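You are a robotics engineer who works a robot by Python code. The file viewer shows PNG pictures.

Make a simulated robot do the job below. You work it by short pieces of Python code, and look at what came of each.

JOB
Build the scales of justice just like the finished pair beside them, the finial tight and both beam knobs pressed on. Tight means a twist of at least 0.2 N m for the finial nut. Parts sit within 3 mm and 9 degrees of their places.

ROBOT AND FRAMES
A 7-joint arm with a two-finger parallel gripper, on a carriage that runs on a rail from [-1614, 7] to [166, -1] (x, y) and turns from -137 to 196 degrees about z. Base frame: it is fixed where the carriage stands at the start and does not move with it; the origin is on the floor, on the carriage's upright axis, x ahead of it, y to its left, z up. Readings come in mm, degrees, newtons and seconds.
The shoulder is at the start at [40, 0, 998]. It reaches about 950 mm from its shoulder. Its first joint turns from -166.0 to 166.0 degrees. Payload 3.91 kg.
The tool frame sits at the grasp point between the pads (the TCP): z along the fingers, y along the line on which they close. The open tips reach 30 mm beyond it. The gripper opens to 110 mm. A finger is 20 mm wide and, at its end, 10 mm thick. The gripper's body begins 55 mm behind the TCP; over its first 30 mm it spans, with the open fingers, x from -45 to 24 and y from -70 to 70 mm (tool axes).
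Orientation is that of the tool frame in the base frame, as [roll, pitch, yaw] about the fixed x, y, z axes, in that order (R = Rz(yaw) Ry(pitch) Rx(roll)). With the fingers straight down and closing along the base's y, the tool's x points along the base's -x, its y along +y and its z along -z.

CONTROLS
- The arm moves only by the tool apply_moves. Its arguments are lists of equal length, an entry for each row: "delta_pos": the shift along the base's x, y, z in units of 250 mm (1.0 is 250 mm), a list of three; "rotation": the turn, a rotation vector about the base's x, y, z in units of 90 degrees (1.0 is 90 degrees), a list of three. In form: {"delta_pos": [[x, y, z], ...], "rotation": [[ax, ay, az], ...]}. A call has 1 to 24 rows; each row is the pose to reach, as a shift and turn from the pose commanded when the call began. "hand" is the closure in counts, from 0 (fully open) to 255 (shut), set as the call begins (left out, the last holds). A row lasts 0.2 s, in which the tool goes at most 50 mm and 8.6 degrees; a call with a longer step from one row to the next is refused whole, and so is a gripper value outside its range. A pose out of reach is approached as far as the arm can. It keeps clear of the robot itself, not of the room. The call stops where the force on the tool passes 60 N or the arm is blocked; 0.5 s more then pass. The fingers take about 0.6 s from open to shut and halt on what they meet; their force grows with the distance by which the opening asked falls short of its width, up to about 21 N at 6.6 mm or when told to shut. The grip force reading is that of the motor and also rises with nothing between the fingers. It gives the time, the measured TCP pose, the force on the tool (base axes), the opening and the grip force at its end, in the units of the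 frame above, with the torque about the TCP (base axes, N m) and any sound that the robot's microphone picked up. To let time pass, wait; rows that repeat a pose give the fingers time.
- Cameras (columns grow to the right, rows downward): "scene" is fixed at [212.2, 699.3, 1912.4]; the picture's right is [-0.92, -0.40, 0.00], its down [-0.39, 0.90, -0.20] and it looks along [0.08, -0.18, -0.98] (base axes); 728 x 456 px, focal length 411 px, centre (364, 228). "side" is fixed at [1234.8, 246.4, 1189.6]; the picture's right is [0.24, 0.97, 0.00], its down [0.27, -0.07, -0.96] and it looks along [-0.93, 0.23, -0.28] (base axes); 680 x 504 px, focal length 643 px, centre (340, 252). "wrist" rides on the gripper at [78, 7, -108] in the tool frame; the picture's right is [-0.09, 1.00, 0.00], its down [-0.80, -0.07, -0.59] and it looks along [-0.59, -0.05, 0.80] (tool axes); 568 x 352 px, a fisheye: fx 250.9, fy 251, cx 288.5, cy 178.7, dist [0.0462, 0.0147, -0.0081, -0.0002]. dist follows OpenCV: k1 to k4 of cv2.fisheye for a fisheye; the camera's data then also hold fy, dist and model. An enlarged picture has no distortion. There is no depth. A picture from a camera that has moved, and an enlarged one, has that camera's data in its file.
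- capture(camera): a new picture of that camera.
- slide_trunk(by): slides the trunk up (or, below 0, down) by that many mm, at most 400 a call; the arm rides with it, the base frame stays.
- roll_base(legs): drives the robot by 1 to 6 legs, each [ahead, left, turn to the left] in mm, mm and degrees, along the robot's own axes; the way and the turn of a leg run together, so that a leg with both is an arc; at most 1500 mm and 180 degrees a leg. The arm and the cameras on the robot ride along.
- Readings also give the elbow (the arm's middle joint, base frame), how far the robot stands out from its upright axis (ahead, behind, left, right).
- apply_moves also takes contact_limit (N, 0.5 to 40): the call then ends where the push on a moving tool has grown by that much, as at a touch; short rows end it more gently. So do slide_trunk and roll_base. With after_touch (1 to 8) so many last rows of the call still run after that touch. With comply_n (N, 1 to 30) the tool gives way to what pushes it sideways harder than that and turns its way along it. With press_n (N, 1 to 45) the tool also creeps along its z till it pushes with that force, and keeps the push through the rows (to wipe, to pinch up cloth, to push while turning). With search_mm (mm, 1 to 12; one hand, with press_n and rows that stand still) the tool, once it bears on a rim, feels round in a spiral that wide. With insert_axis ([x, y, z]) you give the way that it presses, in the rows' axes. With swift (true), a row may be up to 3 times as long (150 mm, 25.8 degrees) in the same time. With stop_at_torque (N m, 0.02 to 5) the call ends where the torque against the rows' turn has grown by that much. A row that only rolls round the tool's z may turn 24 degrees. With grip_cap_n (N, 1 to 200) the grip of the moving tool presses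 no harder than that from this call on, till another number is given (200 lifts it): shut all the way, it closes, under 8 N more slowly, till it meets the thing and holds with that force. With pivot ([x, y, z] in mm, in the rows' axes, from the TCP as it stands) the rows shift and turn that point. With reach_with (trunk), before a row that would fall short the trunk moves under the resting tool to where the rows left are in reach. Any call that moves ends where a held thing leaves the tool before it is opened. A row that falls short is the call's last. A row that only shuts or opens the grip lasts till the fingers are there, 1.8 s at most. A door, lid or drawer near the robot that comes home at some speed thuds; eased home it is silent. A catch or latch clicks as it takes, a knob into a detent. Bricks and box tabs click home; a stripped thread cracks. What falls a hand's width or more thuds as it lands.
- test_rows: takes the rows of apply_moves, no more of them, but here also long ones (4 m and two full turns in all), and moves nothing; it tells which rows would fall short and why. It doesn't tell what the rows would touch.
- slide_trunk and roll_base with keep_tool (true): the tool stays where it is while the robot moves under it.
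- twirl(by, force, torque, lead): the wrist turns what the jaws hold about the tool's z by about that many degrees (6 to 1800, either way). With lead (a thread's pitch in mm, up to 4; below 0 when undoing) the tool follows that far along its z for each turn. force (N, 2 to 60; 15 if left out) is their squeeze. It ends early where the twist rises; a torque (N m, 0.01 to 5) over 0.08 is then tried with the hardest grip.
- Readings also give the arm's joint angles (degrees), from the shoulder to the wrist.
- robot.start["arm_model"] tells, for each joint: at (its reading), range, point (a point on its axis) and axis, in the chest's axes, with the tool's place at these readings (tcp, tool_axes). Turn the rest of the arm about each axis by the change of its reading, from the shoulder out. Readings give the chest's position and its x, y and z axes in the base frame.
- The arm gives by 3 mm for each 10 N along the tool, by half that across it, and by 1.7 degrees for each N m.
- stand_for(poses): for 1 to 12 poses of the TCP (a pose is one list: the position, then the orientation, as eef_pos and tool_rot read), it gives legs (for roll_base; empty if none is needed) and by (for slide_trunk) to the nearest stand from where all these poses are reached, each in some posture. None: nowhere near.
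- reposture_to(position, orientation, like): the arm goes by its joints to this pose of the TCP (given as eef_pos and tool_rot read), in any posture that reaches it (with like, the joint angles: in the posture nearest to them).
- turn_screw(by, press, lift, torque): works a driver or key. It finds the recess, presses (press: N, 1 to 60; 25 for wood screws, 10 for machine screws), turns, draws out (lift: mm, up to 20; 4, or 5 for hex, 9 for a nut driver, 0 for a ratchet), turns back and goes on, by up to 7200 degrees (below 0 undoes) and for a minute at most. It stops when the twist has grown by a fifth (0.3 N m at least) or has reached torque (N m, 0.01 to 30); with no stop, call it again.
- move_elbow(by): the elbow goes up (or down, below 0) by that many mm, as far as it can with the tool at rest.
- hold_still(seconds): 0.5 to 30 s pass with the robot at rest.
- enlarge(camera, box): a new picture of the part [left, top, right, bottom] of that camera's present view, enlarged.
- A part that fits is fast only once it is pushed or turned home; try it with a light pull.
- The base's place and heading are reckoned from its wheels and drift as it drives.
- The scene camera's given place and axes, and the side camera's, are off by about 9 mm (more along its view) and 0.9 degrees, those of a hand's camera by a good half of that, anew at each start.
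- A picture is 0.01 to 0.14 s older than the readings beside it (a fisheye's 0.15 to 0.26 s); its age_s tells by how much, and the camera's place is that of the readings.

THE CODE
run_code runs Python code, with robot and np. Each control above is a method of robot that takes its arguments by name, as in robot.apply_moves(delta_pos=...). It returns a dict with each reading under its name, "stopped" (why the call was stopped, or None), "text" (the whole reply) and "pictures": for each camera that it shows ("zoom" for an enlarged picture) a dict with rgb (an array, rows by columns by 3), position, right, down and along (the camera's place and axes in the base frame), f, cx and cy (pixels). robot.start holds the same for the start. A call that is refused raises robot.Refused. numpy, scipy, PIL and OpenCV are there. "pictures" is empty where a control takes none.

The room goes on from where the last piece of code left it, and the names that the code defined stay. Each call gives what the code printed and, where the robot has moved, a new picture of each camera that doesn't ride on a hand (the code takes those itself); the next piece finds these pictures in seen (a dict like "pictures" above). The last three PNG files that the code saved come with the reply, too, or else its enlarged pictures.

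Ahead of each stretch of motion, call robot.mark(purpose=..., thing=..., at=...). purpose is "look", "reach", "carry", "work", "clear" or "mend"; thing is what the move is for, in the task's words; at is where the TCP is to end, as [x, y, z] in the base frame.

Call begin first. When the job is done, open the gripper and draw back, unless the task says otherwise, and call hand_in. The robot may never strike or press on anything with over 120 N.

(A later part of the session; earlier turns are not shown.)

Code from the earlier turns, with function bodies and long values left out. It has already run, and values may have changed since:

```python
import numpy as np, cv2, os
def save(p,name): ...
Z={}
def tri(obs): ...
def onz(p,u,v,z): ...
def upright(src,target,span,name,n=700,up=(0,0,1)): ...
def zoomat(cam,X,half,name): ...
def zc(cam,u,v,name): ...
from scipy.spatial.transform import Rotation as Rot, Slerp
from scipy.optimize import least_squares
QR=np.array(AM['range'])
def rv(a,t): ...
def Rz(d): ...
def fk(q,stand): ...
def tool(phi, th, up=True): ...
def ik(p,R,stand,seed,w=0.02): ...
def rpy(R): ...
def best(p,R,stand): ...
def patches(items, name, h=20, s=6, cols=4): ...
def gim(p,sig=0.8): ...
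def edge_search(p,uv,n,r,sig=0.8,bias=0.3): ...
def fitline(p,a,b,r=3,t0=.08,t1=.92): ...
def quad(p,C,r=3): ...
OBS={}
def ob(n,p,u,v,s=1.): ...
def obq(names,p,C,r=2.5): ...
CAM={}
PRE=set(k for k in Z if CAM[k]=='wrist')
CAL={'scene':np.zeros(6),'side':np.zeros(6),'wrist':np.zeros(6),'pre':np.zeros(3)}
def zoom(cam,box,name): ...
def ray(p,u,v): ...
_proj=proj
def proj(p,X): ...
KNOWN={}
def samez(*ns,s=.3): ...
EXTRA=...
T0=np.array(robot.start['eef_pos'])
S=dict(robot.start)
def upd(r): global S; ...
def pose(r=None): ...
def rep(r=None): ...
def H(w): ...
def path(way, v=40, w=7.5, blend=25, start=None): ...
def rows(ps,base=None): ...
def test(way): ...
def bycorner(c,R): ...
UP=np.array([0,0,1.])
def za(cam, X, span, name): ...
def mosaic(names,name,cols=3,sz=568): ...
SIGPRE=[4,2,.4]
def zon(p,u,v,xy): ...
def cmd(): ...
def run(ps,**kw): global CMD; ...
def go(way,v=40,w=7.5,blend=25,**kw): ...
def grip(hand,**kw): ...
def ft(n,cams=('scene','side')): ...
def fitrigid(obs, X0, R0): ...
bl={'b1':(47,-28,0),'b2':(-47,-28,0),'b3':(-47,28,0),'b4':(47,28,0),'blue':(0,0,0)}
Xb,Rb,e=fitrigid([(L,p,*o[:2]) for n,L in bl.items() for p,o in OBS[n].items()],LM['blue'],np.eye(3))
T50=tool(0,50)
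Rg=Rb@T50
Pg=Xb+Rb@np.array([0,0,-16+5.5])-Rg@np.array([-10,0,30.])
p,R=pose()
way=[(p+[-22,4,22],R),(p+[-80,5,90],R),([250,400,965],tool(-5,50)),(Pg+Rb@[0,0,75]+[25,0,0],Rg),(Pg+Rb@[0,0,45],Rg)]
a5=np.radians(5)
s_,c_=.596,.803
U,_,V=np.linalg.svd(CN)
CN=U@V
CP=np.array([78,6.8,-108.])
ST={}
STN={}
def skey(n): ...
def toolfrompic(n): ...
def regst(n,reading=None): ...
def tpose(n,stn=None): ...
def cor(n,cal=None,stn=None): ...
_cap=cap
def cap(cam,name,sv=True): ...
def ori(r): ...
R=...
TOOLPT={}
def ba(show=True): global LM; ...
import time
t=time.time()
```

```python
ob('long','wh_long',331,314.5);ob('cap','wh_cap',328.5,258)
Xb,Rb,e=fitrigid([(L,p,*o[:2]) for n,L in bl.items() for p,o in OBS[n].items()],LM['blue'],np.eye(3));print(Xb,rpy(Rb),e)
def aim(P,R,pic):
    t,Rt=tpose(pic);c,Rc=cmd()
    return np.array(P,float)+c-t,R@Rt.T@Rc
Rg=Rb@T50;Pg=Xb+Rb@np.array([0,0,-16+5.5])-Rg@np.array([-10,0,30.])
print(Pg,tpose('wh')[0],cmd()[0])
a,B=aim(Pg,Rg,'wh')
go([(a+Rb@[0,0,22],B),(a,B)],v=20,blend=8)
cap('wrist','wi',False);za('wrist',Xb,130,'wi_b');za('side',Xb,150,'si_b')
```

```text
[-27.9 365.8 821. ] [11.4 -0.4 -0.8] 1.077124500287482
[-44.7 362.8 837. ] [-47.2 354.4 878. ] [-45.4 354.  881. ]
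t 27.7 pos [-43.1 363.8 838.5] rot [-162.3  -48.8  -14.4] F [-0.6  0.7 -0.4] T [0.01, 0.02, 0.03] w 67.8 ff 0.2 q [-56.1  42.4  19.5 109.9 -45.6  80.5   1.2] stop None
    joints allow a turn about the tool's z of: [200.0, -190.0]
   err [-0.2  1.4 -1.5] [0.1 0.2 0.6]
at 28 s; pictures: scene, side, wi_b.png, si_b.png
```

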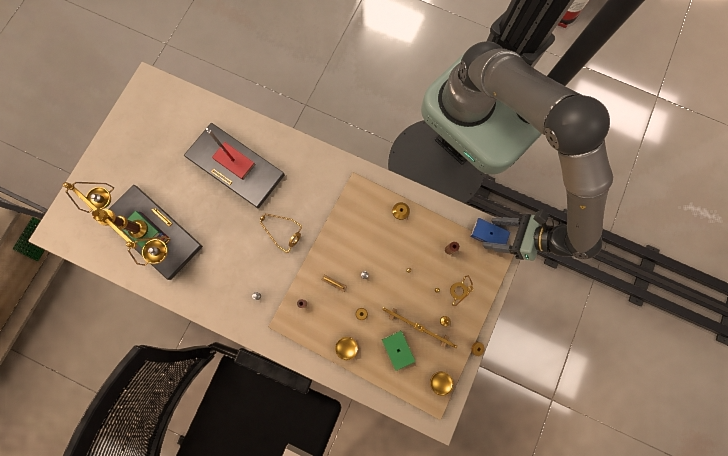

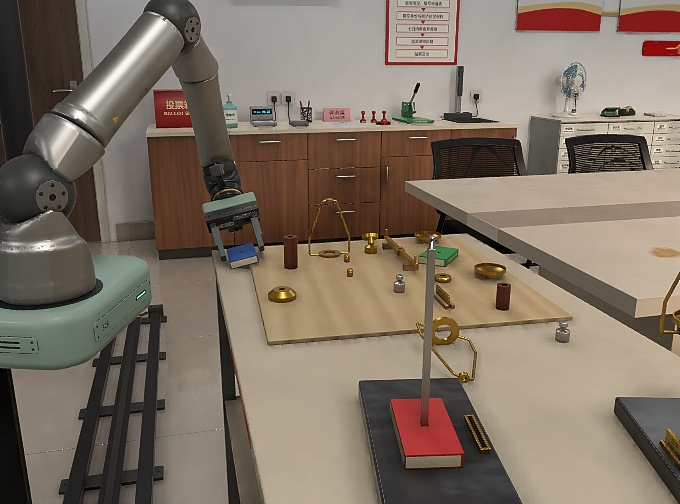

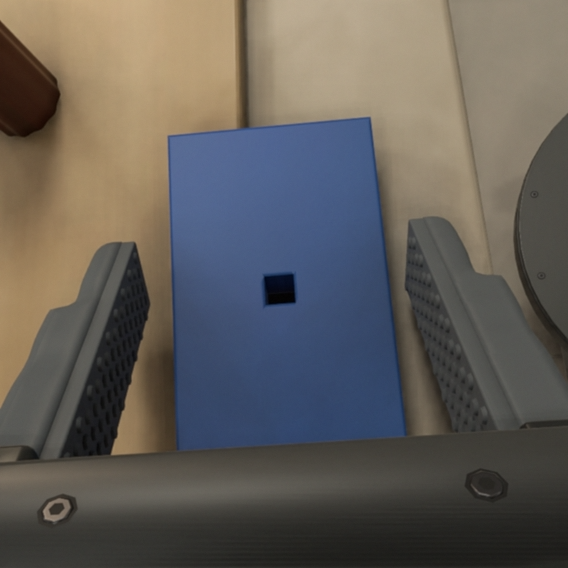

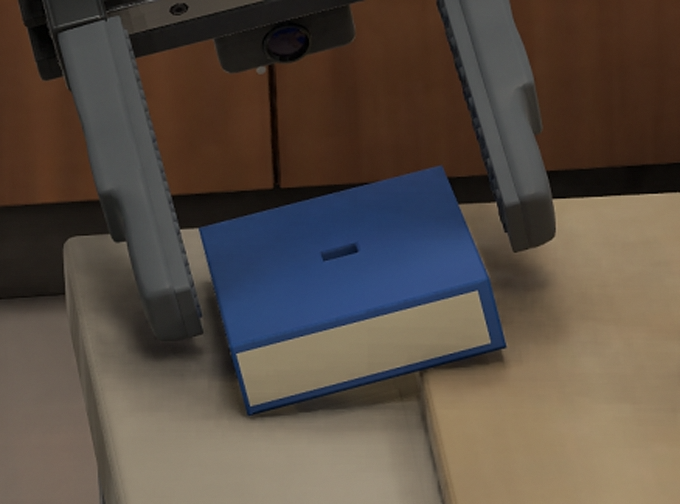

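```python
grip(255)
cap('wrist','wj',False);za('wrist',Xb,130,'wj_b')
t,R=tpose('wj')
def inhand_book(pic,L,guess):
    # fit the top face (front end and both sides) and the hole; returns pose in the tool frame
    X,Rb=guess;t,R=tpose(pic)
    loc=np.array([[L/2,28,0],[L/2,-28,0],[-L/2+22,-28,0],[-L/2+22,28,0]])
    for it in range(2):
        uv=proj(pic,X+loc@Rb.T);E=[]
        for i,j in((3,0),(0,1),(1,2)):
            a,b=fitline(pic,uv[i],uv[j],r=7 if it==0 else 2.5);E.append((i,j,a,b))
        def f(x):
            Rr=Rot.from_rotvec(x[3:]).as_matrix()@guess[1];q=proj(pic,x[:3]+loc@Rr.T);r=[]
            for i,j,a,b in E:
                d=(b-a)/np.linalg.norm(b-a);n=np.array([-d[1],d[0]]);r+=[(q[i]-a)@n/.5,(q[j]-a)@n/.5]
            return np.r_[r,(x[:3]-guess[0])/[3,3,.5],np.degrees(x[3:])/.7]
        s=least_squares(f,np.r_[X,0,0,0]);X=s.x[:3];Rb=Rot.from_rotvec(s.x[3:]).as_matrix()@guess[1]
    print('res',s.fun,'hole px',proj(pic,X))
    return R.T@(X-t),R.T@Rb
ht,Rt=inhand_book('wj_b',94,(Xb,Rb));print(ht,rpy(T50@Rt))
ROD=LM['rodtop'].copy();YAW=-10.65
Rp=Rz(YAW)@Rt.T;Pp=ROD+[0,0,16+7]-Rp@ht;print(Pp)
c,Rc=cmd();off=t-c;Pp=Pp-off-[1.5,0,-1]
robot.mark(purpose='carry',thing='blue book',at=(Pp-[0,0,205]).tolist())
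go([(c+[0,-5,50],Rc),([130,365,975],tool(-4,50)),(Pp+[-110,-5,16],Rp),(Pp+[-25,0,12],Rp),(Pp,Rp)],v=42)
cap('wrist','wk',False);za('wrist',ROD+[0,0,15],110,'wk_r');za('side',ROD+[0,0,10],100,'sk_r');za('scene',ROD+[0,0,15],200,'ck_r');
```

```text
t 28.6 pos [-43.2 363.8 838.5] rot [-162.3  -48.8  -14.4] F [0.1 0.9 0.1] T [0.0, -0.02, 0.02] w 55.7 ff 20.6 q [-56.1  42.4  19.5 109.9 -45.6  80.5   1.2] stop None
    mean force: [-0.2, 0.13, 0.19] | joints allow a turn about the tool's z of: [200.0, -190.0]
   err [-0.3  1.4 -1.5] [0.1 0.2 0.6]
res [-3.1  2.6  1.2 -1.2  1.6 -2.1  0.3  0.2 -1.   3.  -5.3 -0.1] hole px [[277.9 291.5]]
[-4.3  0.7 23.8] [ 2.  -3.8  0.8]
[ 684.5  477.8 1078.2]
t 33.5 pos [ 684.2  476.8 1081.2] rot [177.  -45.8  -8.5] F [ 0.2 -0.7 -0.5] T [0.01, 0.02, 0.01] w 55.7 ff 20.5 q [ 13.1  33.5  -6.8  73.9 -44.3  58.7 -99.2] stop None
    joints allow a turn about the tool's z of: [330.0, -80.0]
   err [1.4 0.4 0.7] [0.  0.4 0.8]
at 33 s; pictures: scene, side, wk_r.png, sk_r.png, ck_r.png
```

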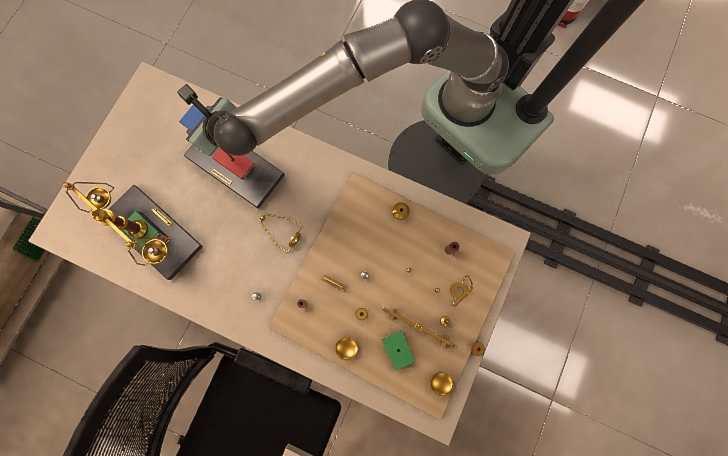

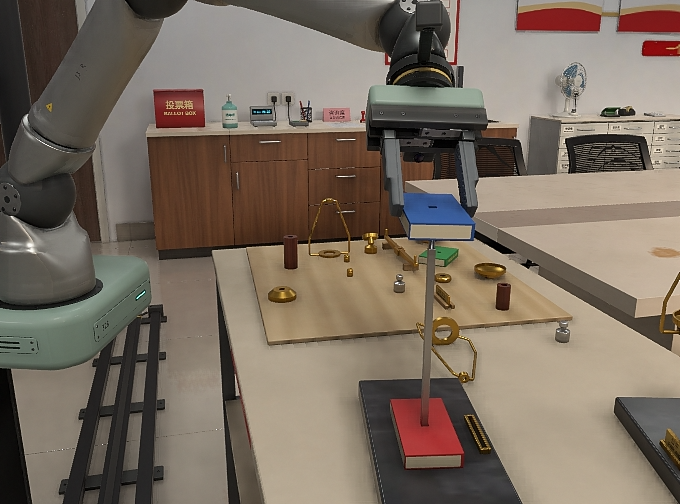

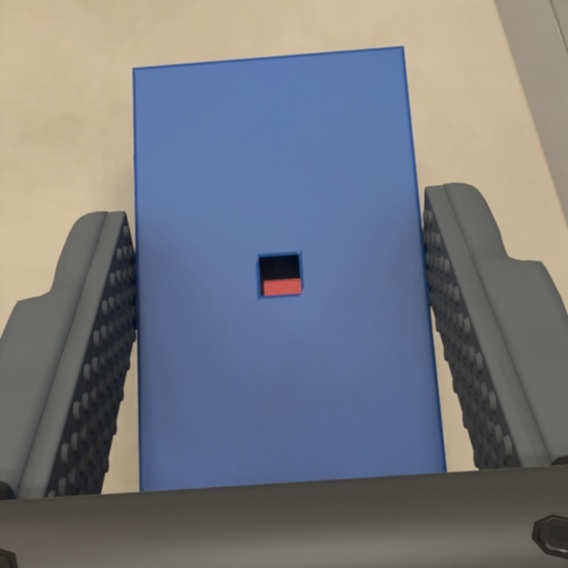

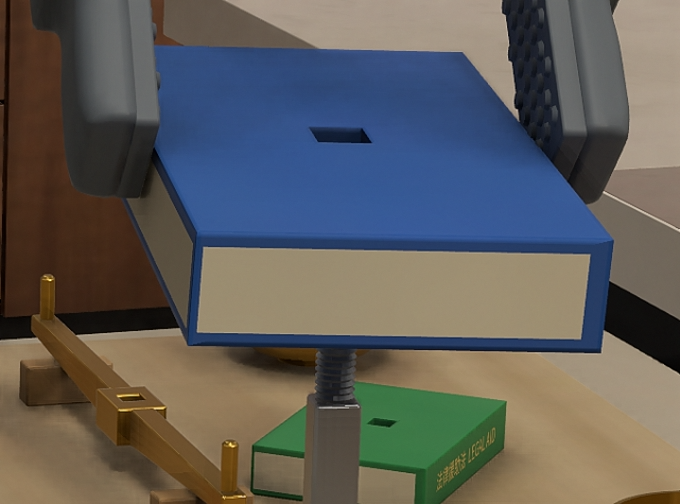

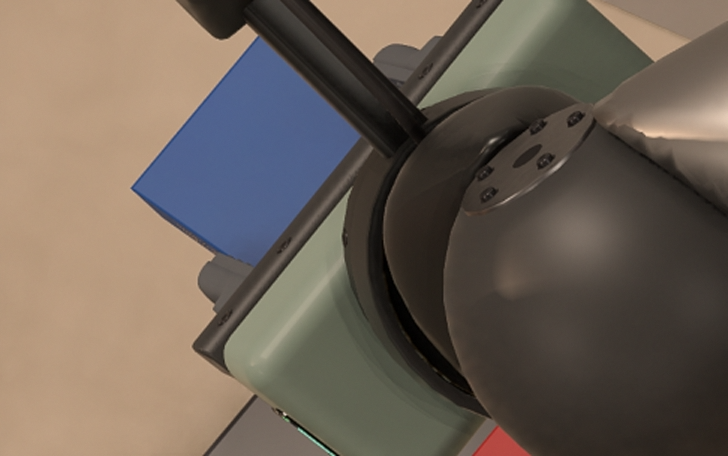

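```python
def bookfit(L,side,scene,wrist,sp,cp,wp,X0):
    loc={'1':(L/2,28,0),'2':(L/2,-28,0),'3':(-L/2,-28,0),'4':(-L/2,28,0),'h':(0,0,0),'1b':(L/2,28,-16),'2b':(L/2,-28,-16)}
    obs=[(loc[k],p,*uv) for p,d in((sp,side),(cp,scene),(wp,wrist)) for k,uv in d.items()]
    X,R,e=fitrigid(obs,X0,Rz(YAW))
    print([(p,(proj(p,X+R@np.array(l,float))[0]-[u,v]).round(1).tolist()) for l,p,u,v in obs])
    print(X,rpy(R),e);return X,R
X,Rb=bookfit(94,{'1':(613,240),'2':(196,235),'4':(463.5,52),'h':(341,134.5),'1b':(602,352),'2b':(188.5,345)},{'1':(130.5,189)},{'1':(133,68),'2':(403,46),'h':(280,275)},'sk_r','ck_r','wk_r',ROD+[0,0,23])
t,R=tpose('wk');print(R.T@(X-t),rpy(T50@R.T@Rb),X+Rb@[0,0,-16]-ROD)
```

```text
[('sk_r', [1.8, -0.9]), ('sk_r', [3.6, -2.1]), ('sk_r', [1.0, -0.3]), ('sk_r', [1.3, 0.8]), ('sk_r', [0.3, -0.2]), ('sk_r', [2.8, 1.4]), ('ck_r', [2.1, 2.9]), ('wk_r', [3.8, -1.4]), ('wk_r', [4.6, -0.2]), ('wk_r', [3.2, -1.1])]
[ 698.5  473.  1063.1] [ -1.6   4.2 -11.6] 0.7967622969357393
[-2.6  0.8 23.1] [ 0.5 -0.  -0.7] [-0.8 -0.8 11.5]
at 33 s; pictures: none, as the robot has not moved
```

```python
def moveobj(X,Rb,Xd,Rd,pic):
    # commanded pose that takes the held thing from (X,Rb) to (Xd,Rd)
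    t,R=tpose(pic);c,Rc=cmd();D=Rd@Rb.T
    return c+(Xd+D@(t-X)-t),D@Rc
Xf=X-np.array([0,.25,0])
a,B=moveobj(Xf,Rb,ROD+[0,0,16+3],Rz(YAW),'wk')
go([(a,B),(a+[0,0,-13],B)],v=6,w=2.5,blend=1,contact_limit=5)
cap('wrist','wl',False);za('wrist',ROD,60,'wl_r');za('side',ROD,100,'sl_r');
```

```text
t 35.1 pos [ 680.3  477.9 1067.7] rot [179.1 -50.   -9.6] F [0.1 0.2 0.2] T [-0.02, -0.02, -0.01] w 55.7 ff 21.1 q [ 10.   32.9  -9.5  79.  -49.8  54.2 -91.7] stop stopped in row 5: the force on the tool changed by as much as was asked; the commanded pose now lies on the row's line, as far along as the tool got
    joints allow a turn about the tool's z of: [330.0, -80.0] | stopped in row 5: the force on the tool changed by as much as was asked; the commanded pose now lies on the row's line, as far along as the tool got
at 35 s; pictures: scene, side, wl_r.png, sl_r.png
```

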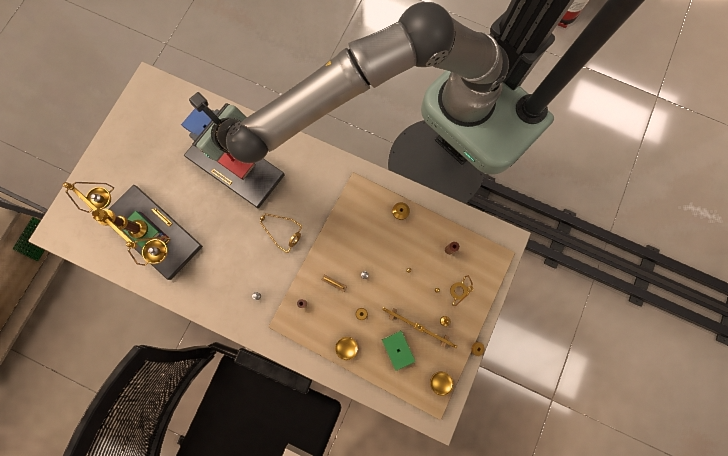

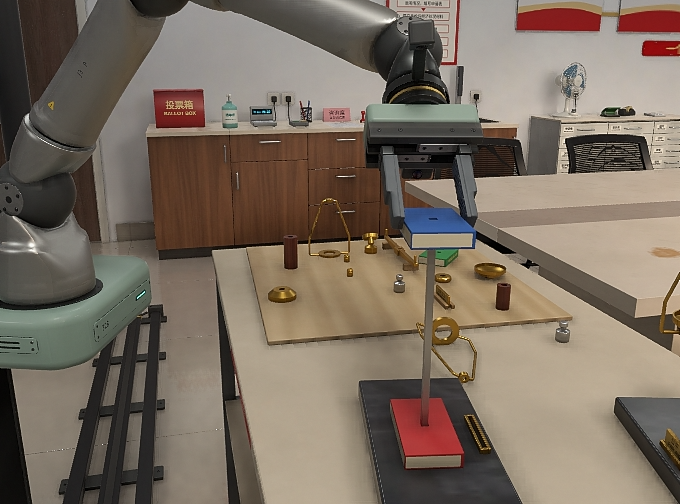

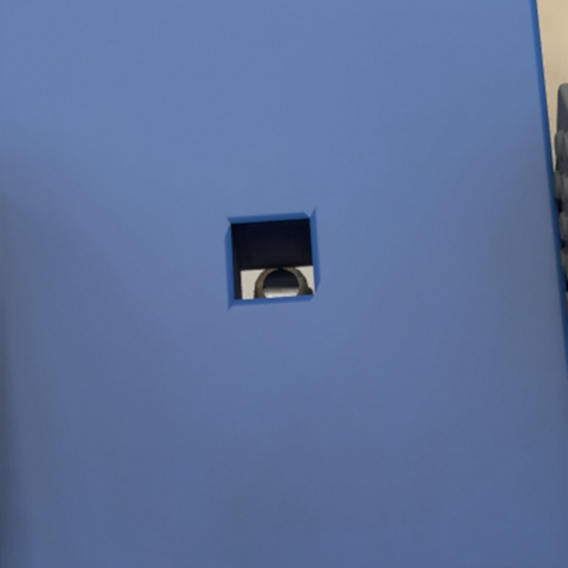

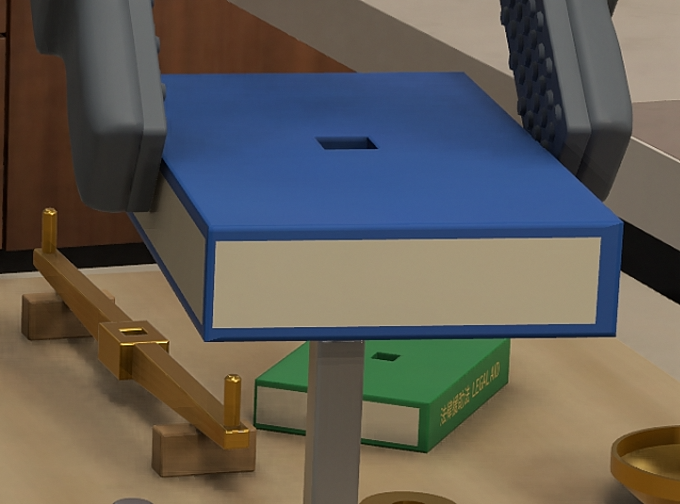

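```python
X,Rb=bookfit(94,{'1':(622,225),'2':(209,229),'4':(464,72),'h':(347,143),'1b':(616,337),'2b':(204,342)},{},{'h':(272,259)},'sl_r','ck_r','wl_r',ROD+[0,0,15])
tip=onz('wl_r',281.5,286,ROD[2]);h=onz('wl_r',272,259,X[2]);print(tip,h,tip-h)
```

```text
[('sl_r', [0.5, -1.3]), ('sl_r', [-0.0, -1.1]), ('sl_r', [0.1, -0.3]), ('sl_r', [-0.5, 0.7]), ('sl_r', [-1.2, 1.1]), ('sl_r', [0.6, 1.0]), ('wl_r', [-0.8, -0.1])]
[ 696.6  474.5 1051.5] [ -0.3   0.1 -11. ] 0.15187764788065294
[ 698.3  473.6 1035.7] [ 696.6  474.4 1051.5] [  1.7  -0.8 -15.8]
at 35 s; pictures: none, as the robot has not moved
```

```python
CMD=(np.r_[a[:2],pose()[0][2]-.7],B);c,Rc=cmd();d=np.array([1.6,-.7,0])
go([(c+d+[0,0,.3],Rc),(c+d+[0,0,-4],Rc),(c+d+[0,0,-40],Rc)],v=5,blend=.5,contact_limit=6)
cap('wrist','wm',False);za('wrist',ROD-[0,0,15],60,'wm_r');za('side',ROD,100,'sm_r');
```

```text
t 36.7 pos [ 682.4  475.7 1055.9] rot [179.5 -50.2  -9.9] F [ 0.5  0.  -0.1] T [0.02, 0.01, -0.03] w 55.7 ff 20.4 q [  9.9  33.5 -10.   80.3 -50.7  52.6 -90. ] stop stopped in row 6: the force on the tool changed by as much as was asked; the commanded pose now lies on the row's line, as far along as the tool got
    joints allow a turn about the tool's z of: [330.0, -80.0] | stopped in row 6: the force on the tool changed by as much as was asked; the commanded pose now lies on the row's line, as far along as the tool got
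at 37 s; pictures: scene, side, wm_r.png, sm_r.png
```

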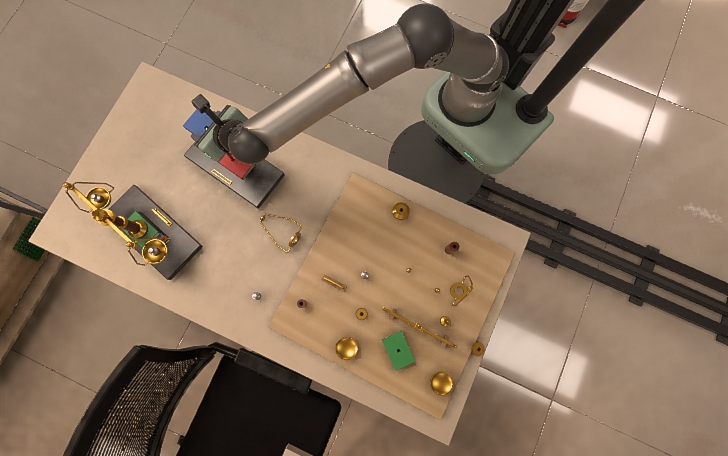

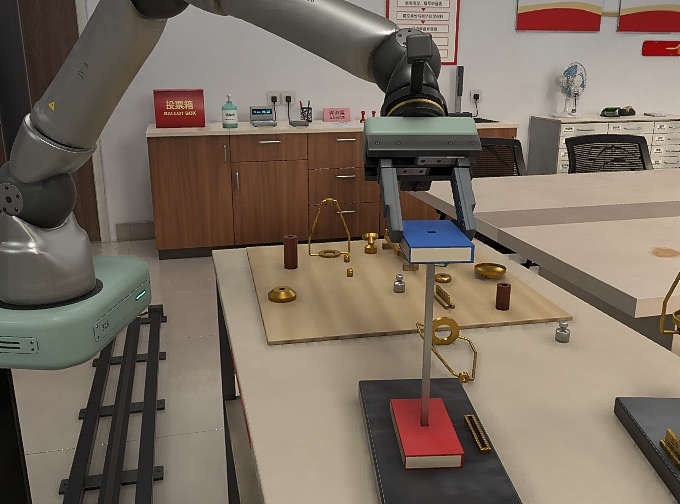

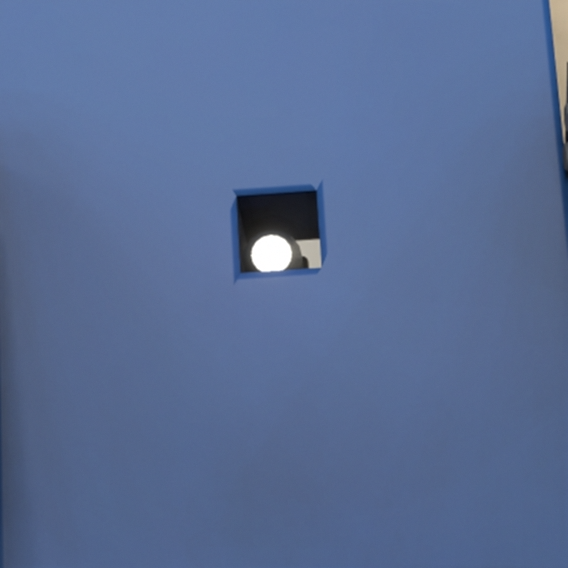

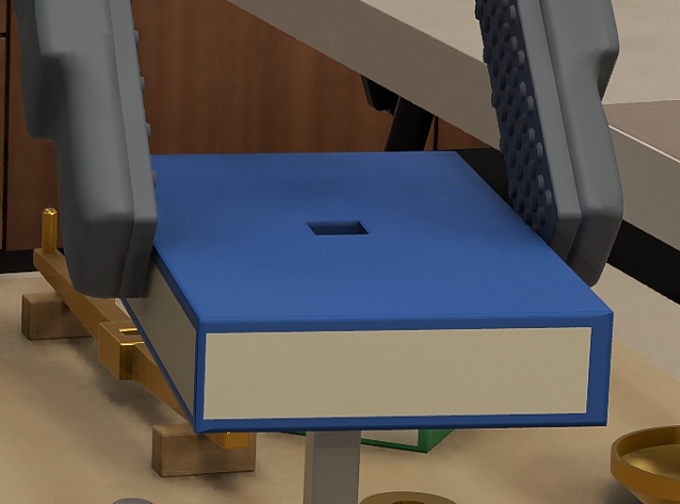

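```python
X,Rb=bookfit(94,{'1':(613,312),'2':(199,317),'4':(456,151),'h':(338,228),'1b':(607,425),'2b':(195,431)},{},{'h':(279,231.5)},'sm_r','ck_r','wm_r',ROD+[0,0,4])
tip=onz('wm_r',271.5,253.5,ROD[2]);h=onz('wm_r',279,231.5,X[2]);print(tip,h,tip-h)
CMD=(np.r_[(c+d)[:2],pose()[0][2]-.7],Rc);c,Rc=cmd();d=np.r_[(tip-h)[:2]*.75,0]
go([(c+d+[0,0,.3],Rc),(c+d+[0,0,-4],Rc),(c+d+[0,0,-28],Rc)],v=5,blend=.5,contact_limit=6)
cap('wrist','wn',False);za('wrist',ROD-[0,0,15],60,'wn_r');
```

```text
[('sm_r', [-0.5, -0.5]), ('sm_r', [0.9, 0.1]), ('sm_r', [0.4, 0.2]), ('sm_r', [0.2, -0.4]), ('sm_r', [-1.6, 0.2]), ('sm_r', [1.0, 0.3]), ('wm_r', [0.6, -0.1])]
[ 698.2  473.  1039.4] [ -0.1  -0.3 -11.1] 0.2050794435302521
[ 697.4  474.2 1035.7] [ 698.2  473.1 1039.4] [-0.8  1.2 -3.7]
t 37.8 pos [ 681.7  476.9 1055.6] rot [179.3 -50.1  -9.9] F [-0.5  0.1 -1.2] T [0.02, -0.01, 0.02] w 55.7 ff 21.1 q [  9.9  33.5 -10.   80.2 -50.6  52.7 -90. ] stop stopped in row 3: the force on the tool changed by as much as was asked; the commanded pose now lies on the row's line, as far along as the tool got
    joints allow a turn about the tool's z of: [330.0, -80.0] | stopped in row 3: the force on the tool changed by as much as was asked; the commanded pose now lies on the row's line, as far along as the tool got
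at 38 s; pictures: scene, side, wn_r.png
```

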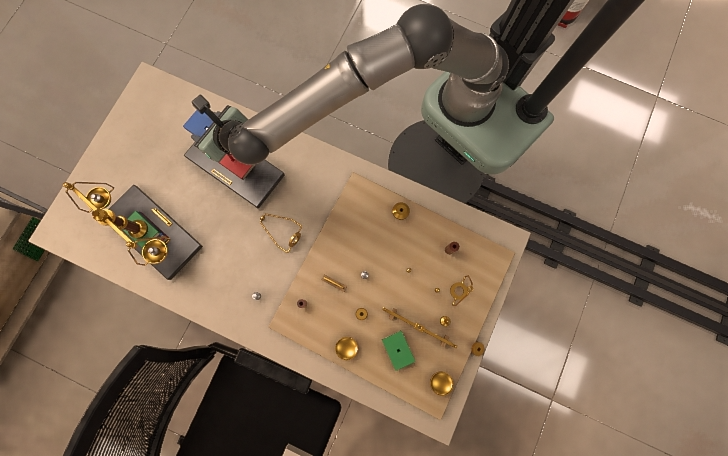

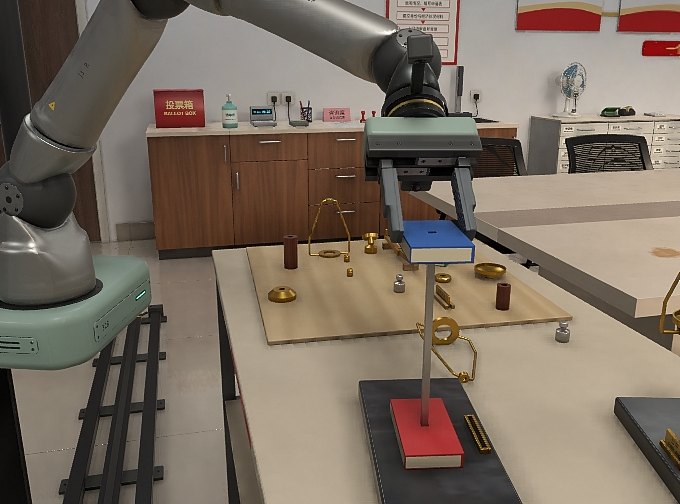

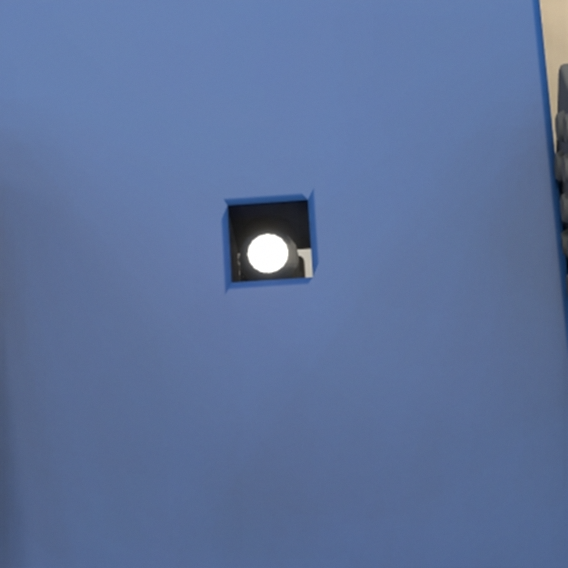

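```python
tip=onz('wn_r',267.5,253,ROD[2]);h=onz('wn_r',270,241,ROD[2]+3.5);print(tip-h)
CMD=(np.r_[(c+d)[:2],pose()[0][2]-.7],Rc);c,Rc=cmd();d=np.r_[(tip-h)[:2],0]
go([(c+d+[0,0,.3],Rc),(c+d+[0,0,-4],Rc),(c+d+[0,0,-28],Rc)],v=5,blend=.5,contact_limit=10)
cap('wrist','wo',False);za('wrist',ROD-[0,0,15],60,'wo_r');
```

```text
[-0.   0.4 -3.5]
t 39.7 pos [ 683.1  477.7 1028.3] rot [179.3 -50.2  -9.8] F [ 0.3 -1.9 -1. ] T [-0.07, 0.0, -0.05] w 55.7 ff 21.5 q [  9.1  35.2 -10.8  82.2 -52.2  50.5 -86.5] stop None
    joints allow a turn about the tool's z of: [330.0, -90.0]
   err [1.2 0.3 1.4] [0.  0.2 0.4]
at 40 s; pictures: scene, side, wo_r.png
```

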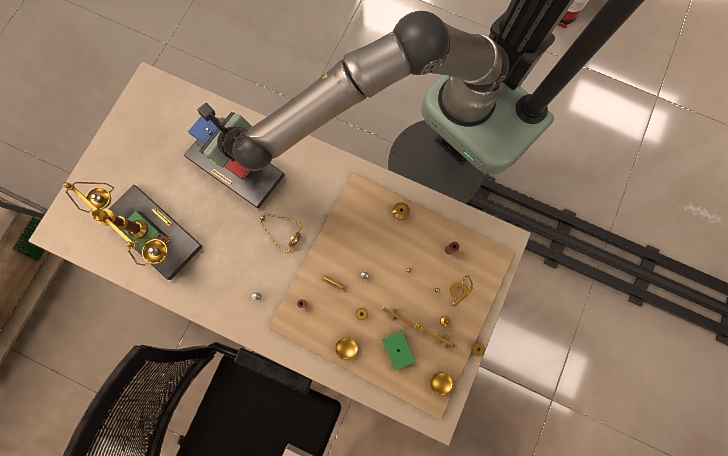

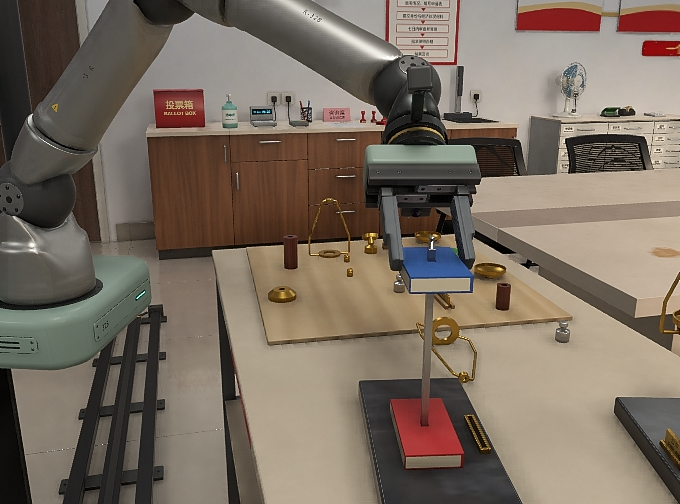

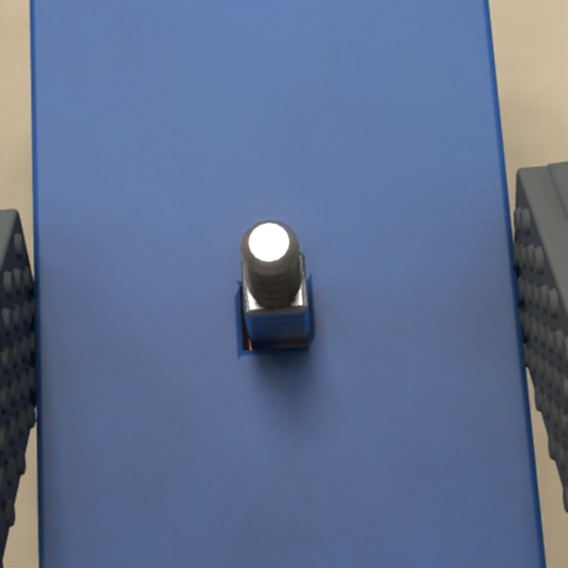

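```python
c,Rc=cmd();d=np.array([-.1,-.7,0])
go([(c+d+[0,0,-10],Rc),(c+d+[-.1,-.5,-152],Rc)],v=20,blend=3)
c,Rc=cmd()
if abs(S['contact_force'][2])<8: go([(c+[0,0,-11],Rc)],v=4,contact_limit=6)
za('side',[699,473,850],130,'sp_r');
```

```text
t 42.0 pos [681.7 478.4 877.6] rot [179.5 -50.   -9.8] F [2.7 2.7 1. ] T [0.11, -0.06, 0.05] w 55.7 ff 21.0 q [  5.7  47.3 -15.9  88.2 -60.2  38.7 -67.9] stop None
    joints allow a turn about the tool's z of: [320.0, -110.0]
   err [-0.   2.2  2.7] [0.2 0.4 0.5]
t 43.5 pos [681.7 477.4 870.3] rot [179.1 -50.1  -9.7] F [ 1.2 -1.9  0.8] T [-0.01, -0.13, -0.04] w 55.7 ff 21.0 q [  5.6  48.2 -16.1  87.9 -60.2  38.8 -67.4] stop stopped in row 5: the force on the tool changed by as much as was asked; the commanded pose now lies on the row's line, as far along as the tool got
    joints allow a turn about the tool's z of: [320.0, -110.0] | stopped in row 5: the force on the tool changed by as much as was asked; the commanded pose now lies on the row's line, as far along as the tool got
at 44 s; pictures: scene, side, sp_r.png
```

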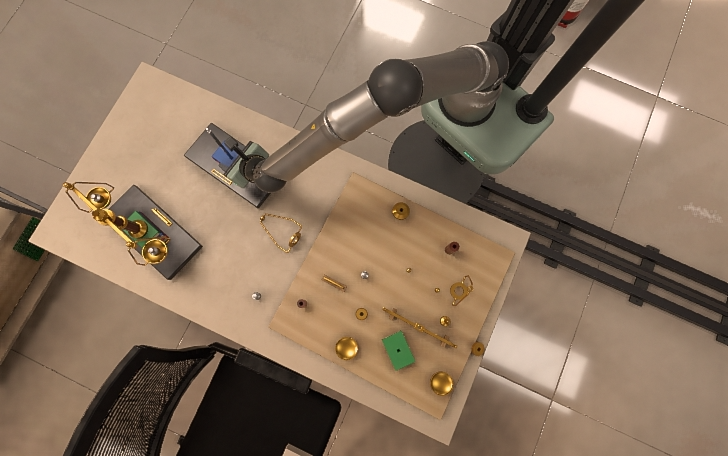

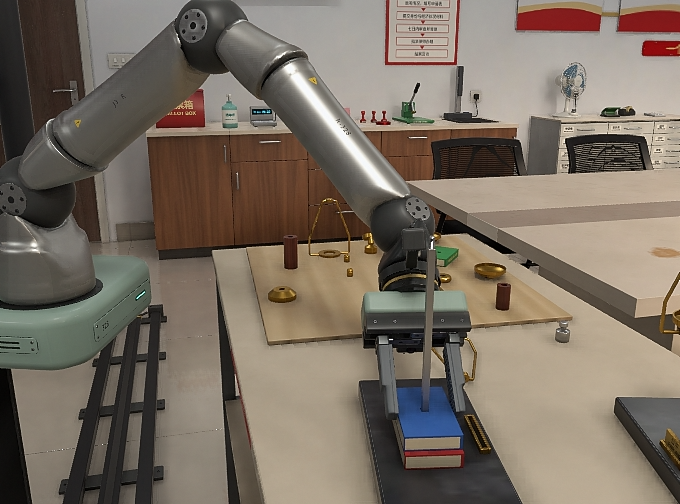

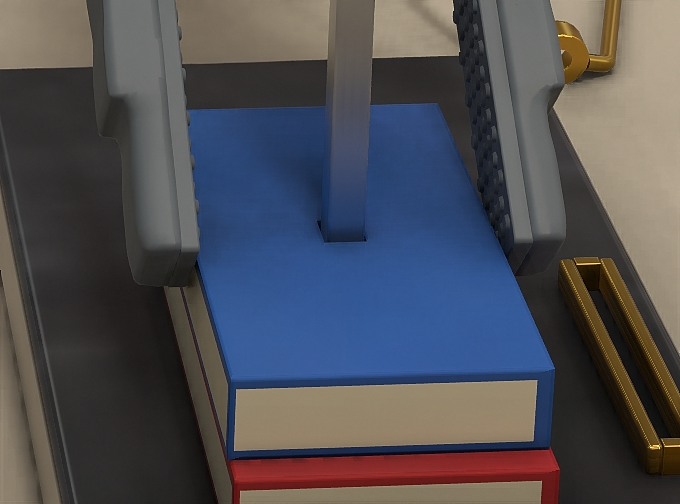

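```python
STAND=[165.4,0,69.85,999.3];BZ=807.2;TZ=801.0
def seg(a,b,r,step=5):
    a=np.array(a,float);b=np.array(b,float);n=int(np.linalg.norm(b-a)/step)+2
    return np.c_[np.linspace(a,b,n),np.full(n,r)]
def cyl(c,r,z0,z1):
    t=np.linspace(0,2*np.pi,max(8,int(r*1.3)),endpoint=False);o=[]
    for z in np.linspace(z0,z1,int((z1-z0)/5)+2): o.append(np.c_[c[0]+r*np.cos(t),c[1]+r*np.sin(t),np.full(len(t),z),np.zeros(len(t))])
    o.append([[c[0],c[1],z1,0]]);return np.vstack(o)
def slab(c,yaw,L,W,z):
    u,v=np.meshgrid(np.linspace(-L/2,L/2,int(L/7)+2),np.linspace(-W/2,W/2,int(W/7)+2));Pn=np.c_[u.ravel(),v.ravel(),0*u.ravel()]@Rz(yaw).T+[c[0],c[1],z]
    return np.c_[Pn,np.zeros(len(Pn))]
HW=np.array([[0,20,2.5],[0,40,2.5],[0,40,34],[0,14,112],[0,7,112.]])
def hanger(X,R):   # X: middle of the ring's underside
    o=[]
    for s in(1,-1):
        for a,b in zip(HW[:-1],HW[1:]): o.append(seg(a*[1,s,1],b*[1,s,1],1.6,4))
    o+=[cyl([0,0],21,0,5),cyl([0,0],8,108,116)];o=np.vstack(o);o[:,:3]=o[:,:3]@R.T+X;return o
FW=Rz(YAW)@[1,0,0];FR=Rz(YAW)@[0,1,0]
MOD=np.array([*onz('z1',372,237,884)[:2],0]);print('model axis',MOD)
OB={'rod':seg([*ROD[:2],821],ROD,5),'base':slab(ROD,YAW,260,120,821),'books':slab(ROD,YAW,104,56,853),
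 'foot':cyl(LM['foot'],22,BZ,823),'long':cyl(LM['long'],13,BZ,869),'short':cyl(LM['short'],12,BZ,848),'bead':cyl(LM['bead'],16,BZ,818),
 'cap':cyl(LM['cap'],18,TZ,823),'fin':np.vstack([cyl(LM['fintip'],14,BZ,824),seg(LM['fintip']-[0,0,20],LM['fintip']-[0,0,4],5)]),
 'beam':np.vstack([seg(LM['pinA']-[0,0,19],LM['pinB']-[0,0,19],5),seg(LM['pinA']-[0,0,15],LM['pinA'],2),seg(LM['pinB']-[0,0,15],LM['pinB'],2),cyl(LM['beam'],12,817,830)]),
 'k1':cyl(LM['k1'],5,BZ,823),'k2':cyl(LM['k2'],5,BZ,823),'w1':cyl(LM['w1'],10,BZ,838),'w2':cyl(LM['w2'],10,TZ,831),
 'pan1':cyl(LM['pan1'],30,818,826),'pan2':cyl(LM['pan2'],30,818,826),'h1':hanger(np.r_[LM['ring1'][:2],BZ],np.eye(3)),
 'green':slab(LM['green'],138.4,84,56,823),'plate':seg(onz('c3',238,143,826),onz('c3',357,204,826),3)}
print(OB['plate'][[0,-1]],LM['fintip'])
a=onz('h1',166,139,809);b=onz('h1',362,268,821);print(a,b)
ez=(a-b)/np.linalg.norm(a-b);ey=np.cross(ez,UP);ey/=np.linalg.norm(ey);OB['h2']=hanger(b,np.stack([np.cross(ey,ez),ey,ez],1))
mb=Rz(-17.5)@[1,0,0]
OB['model']=np.vstack([seg(MOD+[0,0,821],MOD+[0,0,1050],22),seg(MOD+[0,0,1025]-100*mb,MOD+[0,0,1025]+100*mb,14),slab(MOD,-17.5,260,120,821),slab(MOD,-17.5,104,56,869)]+[hanger(MOD+s*100*mb+[0,0,915],Rz(-17.5)) for s in(1,-1)]+[cyl(MOD+s*100*mb,30,920,935) for s in(1,-1)])
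def dbox(L,lo,hi):
    q=np.maximum(np.array(lo)-L,L-np.array(hi));return np.linalg.norm(np.maximum(q,0),axis=1)+np.minimum(q.max(1),0)
def dseg(X,a,b):
    t=np.clip((X-a)@(b-a)/np.dot(b-a,b-a),0,1);return np.linalg.norm(X-a-t[:,None]*(b-a),axis=1)
def parts(w):
    h=w/2
    return {'tip+':([-10,h,8],[10,h+10,30]),'tip-':([-10,-h-10,8],[10,-h,30]),'fin+':([-10,h,-55],[10,h+16,8]),'fin-':([-10,-h-16,-55],[10,-h,8]),
     'body':([-24,-70,-105],[24,70,-55]),'motor':([-45,-22,-100],[-24,22,-55]),'cam':([64,-10,-142],[108,25,-98]),'brk':([30,-5,-140],[70,14,-115])}
def clear(p,R,w,q=None,skip=(),obs=None):
    out={}
    for n,o in (obs or OB).items():
        if n in skip: continue
        L=(o[:,:3]-p)@R
        d={k:(dbox(L,*b)-o[:,3]).min() for k,b in parts(w).items()}
        d['wrist']=(dseg(L,np.array([0,0,-140.]),np.array([0,0,-205.]))-o[:,3]).min()-47
        if q is not None:
            J=fk(q,STAND)[2];d['fore']=(dseg(o[:,:3],J[5],J[4])-o[:,3]).min()-50;d['upper']=(dseg(o[:,:3],J[1],J[3])-o[:,3]).min()-60
        k=min(d,key=d.get);out[n]=(d[k],k)
    return out
def sim(way,w,skip=(),start=None,q=None,lim=30,v=40,blend=25):
    ps=path(way,v=v,blend=blend,start=start or cmd());q=np.array(S['joint angles'] if q is None else q,float);worst={};mm=1e9;bad=0;jump=0
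    for i,(p,R) in enumerate(ps):
        q2,e=ik(p,R,STAND,q,w=.05);jump=max(jump,np.abs(q2-q).max());q=q2;bad=max(bad,e);mm=min(mm,np.minimum(q-QR[:,0],QR[:,1]-q).min())
        for n,(d,k) in clear(p,R,w,q,skip).items():
            if d<worst.get(n,(1e9,))[0]: worst[n]=(round(d,1),k,i)
    print(len(ps),'rows; ik err',round(bad,1),'margin',round(mm),'jump',round(jump),'q',q,{n:(float(a),b,c) for n,(a,b,c) in worst.items() if a<lim});return q
print(LM['g1'],LM['g4'],LM['green'])
Rg=tool(48.4,50);Pg=bycorner(np.r_[LM['green'][:2],BZ+3.5],Rg)
c,Rc=cmd()
wayG=[(c+[-22,4,22],Rc),(c+[-90,15,100],Rc),([330,640,990],tool(22,50)),(Pg+[30,-5,95],Rg),(Pg+[0,0,45],Rg)]
q=sim(wayG+[(Pg,Rg)],102,skip=('green',));test(wayG+[(Pg,Rg)])
Rp=tool(79.35,50);Pp=bycorner(ROD+[0,0,10],Rp)
q=sim([(Pg+[0,0,60],Rg),([300,620,1060],tool(62,50)),(Pp+[-110,0,18],Rp),(Pp,Rp),(Pp-[0,0,190],Rp)],84,skip=('green',),start=(Pg,Rg),q=q)
```

```text
model axis [812.6 745.7   0. ]
[[333.4 662.3 826.    3. ]
 [274.6 664.8 826.    3. ]] [ -2.3 633.  843.3]
[559.3 583.9 809. ] [448.6 601.7 821. ]
[130.9 744.2 823. ] [ 67.8 799.8 823. ] [ 80.7 751.5 823. ]
22 rows; ik err 0.0 margin 48 jump 4 q [-38.8  54.9   2.4  78.  -73.5  46.5 -64.6] {'rod': (26.8, 'cam', 0), 'books': (22.5, 'tip+', 0), 'beam': (8.4, 'motor', 21)}
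every row is in reach
27 rows; ik err 21.4 margin 0 jump 28 q [  87.5   81.7   84.3   98.4  -90.    33.  -172. ] {'rod': (16.1, 'tip+', 19), 'books': (4.1, 'tip-', 26), 'beam': (21.4, 'motor', 0)}
at 44 s; pictures: scene, side
```

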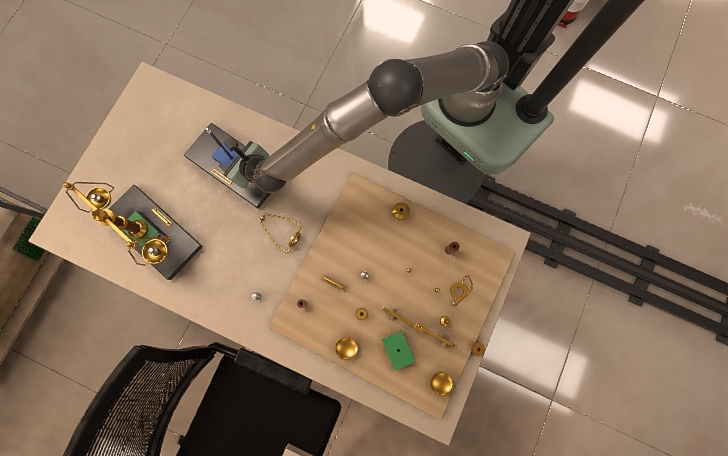

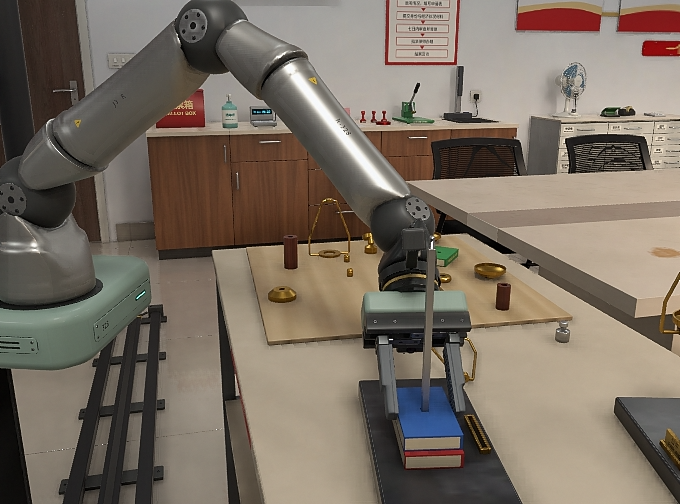

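```python
robot.mark(purpose='clear',thing='blue book',at=wayG[1][0].tolist())
grip(H(66))
robot.mark(purpose='reach',thing='green book',at=Pg.tolist())
go(wayG,v=42,hand=H(102))
cap('wrist','wp');za('wrist',LM['green'],130,'wp_g');za('wrist',LM['pan1'],100,'wp_p1');za('wrist',LM['pan2'],100,'wp_p2');za('wrist',LM['bead'],100,'wp_bead');mosaic(['wp_g','wp_p1','wp_p2','wp_bead'],'mo1',2);save(Z['wp'],'wp.png')
```

```text
t 44.1 pos [680.  478.7 870.3] rot [179.1 -50.1  -9.7] F [-0.6 -0.3  0.2] T [-0.01, 0.01, -0.03] w 65.4 ff 0.1 q [  5.5  48.3 -16.1  87.8 -60.3  38.8 -67.3] stop None
    mean force: [0.17, -0.44, 0.03] | joints allow a turn about the tool's z of: [320.0, -110.0]
   err [-1.7  1.3  0. ] [0. 0. 0.]
t 48.5 pos [ 69.4 740.6 880.2] rot [179.9 -49.9  48.8] F [-0.9 -0.2  0.1] T [0.0, 0.0, 0.0] w 101.4 ff 0.0 q [-38.   51.1   3.6  77.6 -70.5  48.1 -70.1] stop None
    joints allow a turn about the tool's z of: [320.0, -100.0]
   err [-0.4  1.5 -2.4] [-0.1  0.   0.3]
at 49 s; pictures: scene, side, wp_bead.png, mo1.png, wp.png
```

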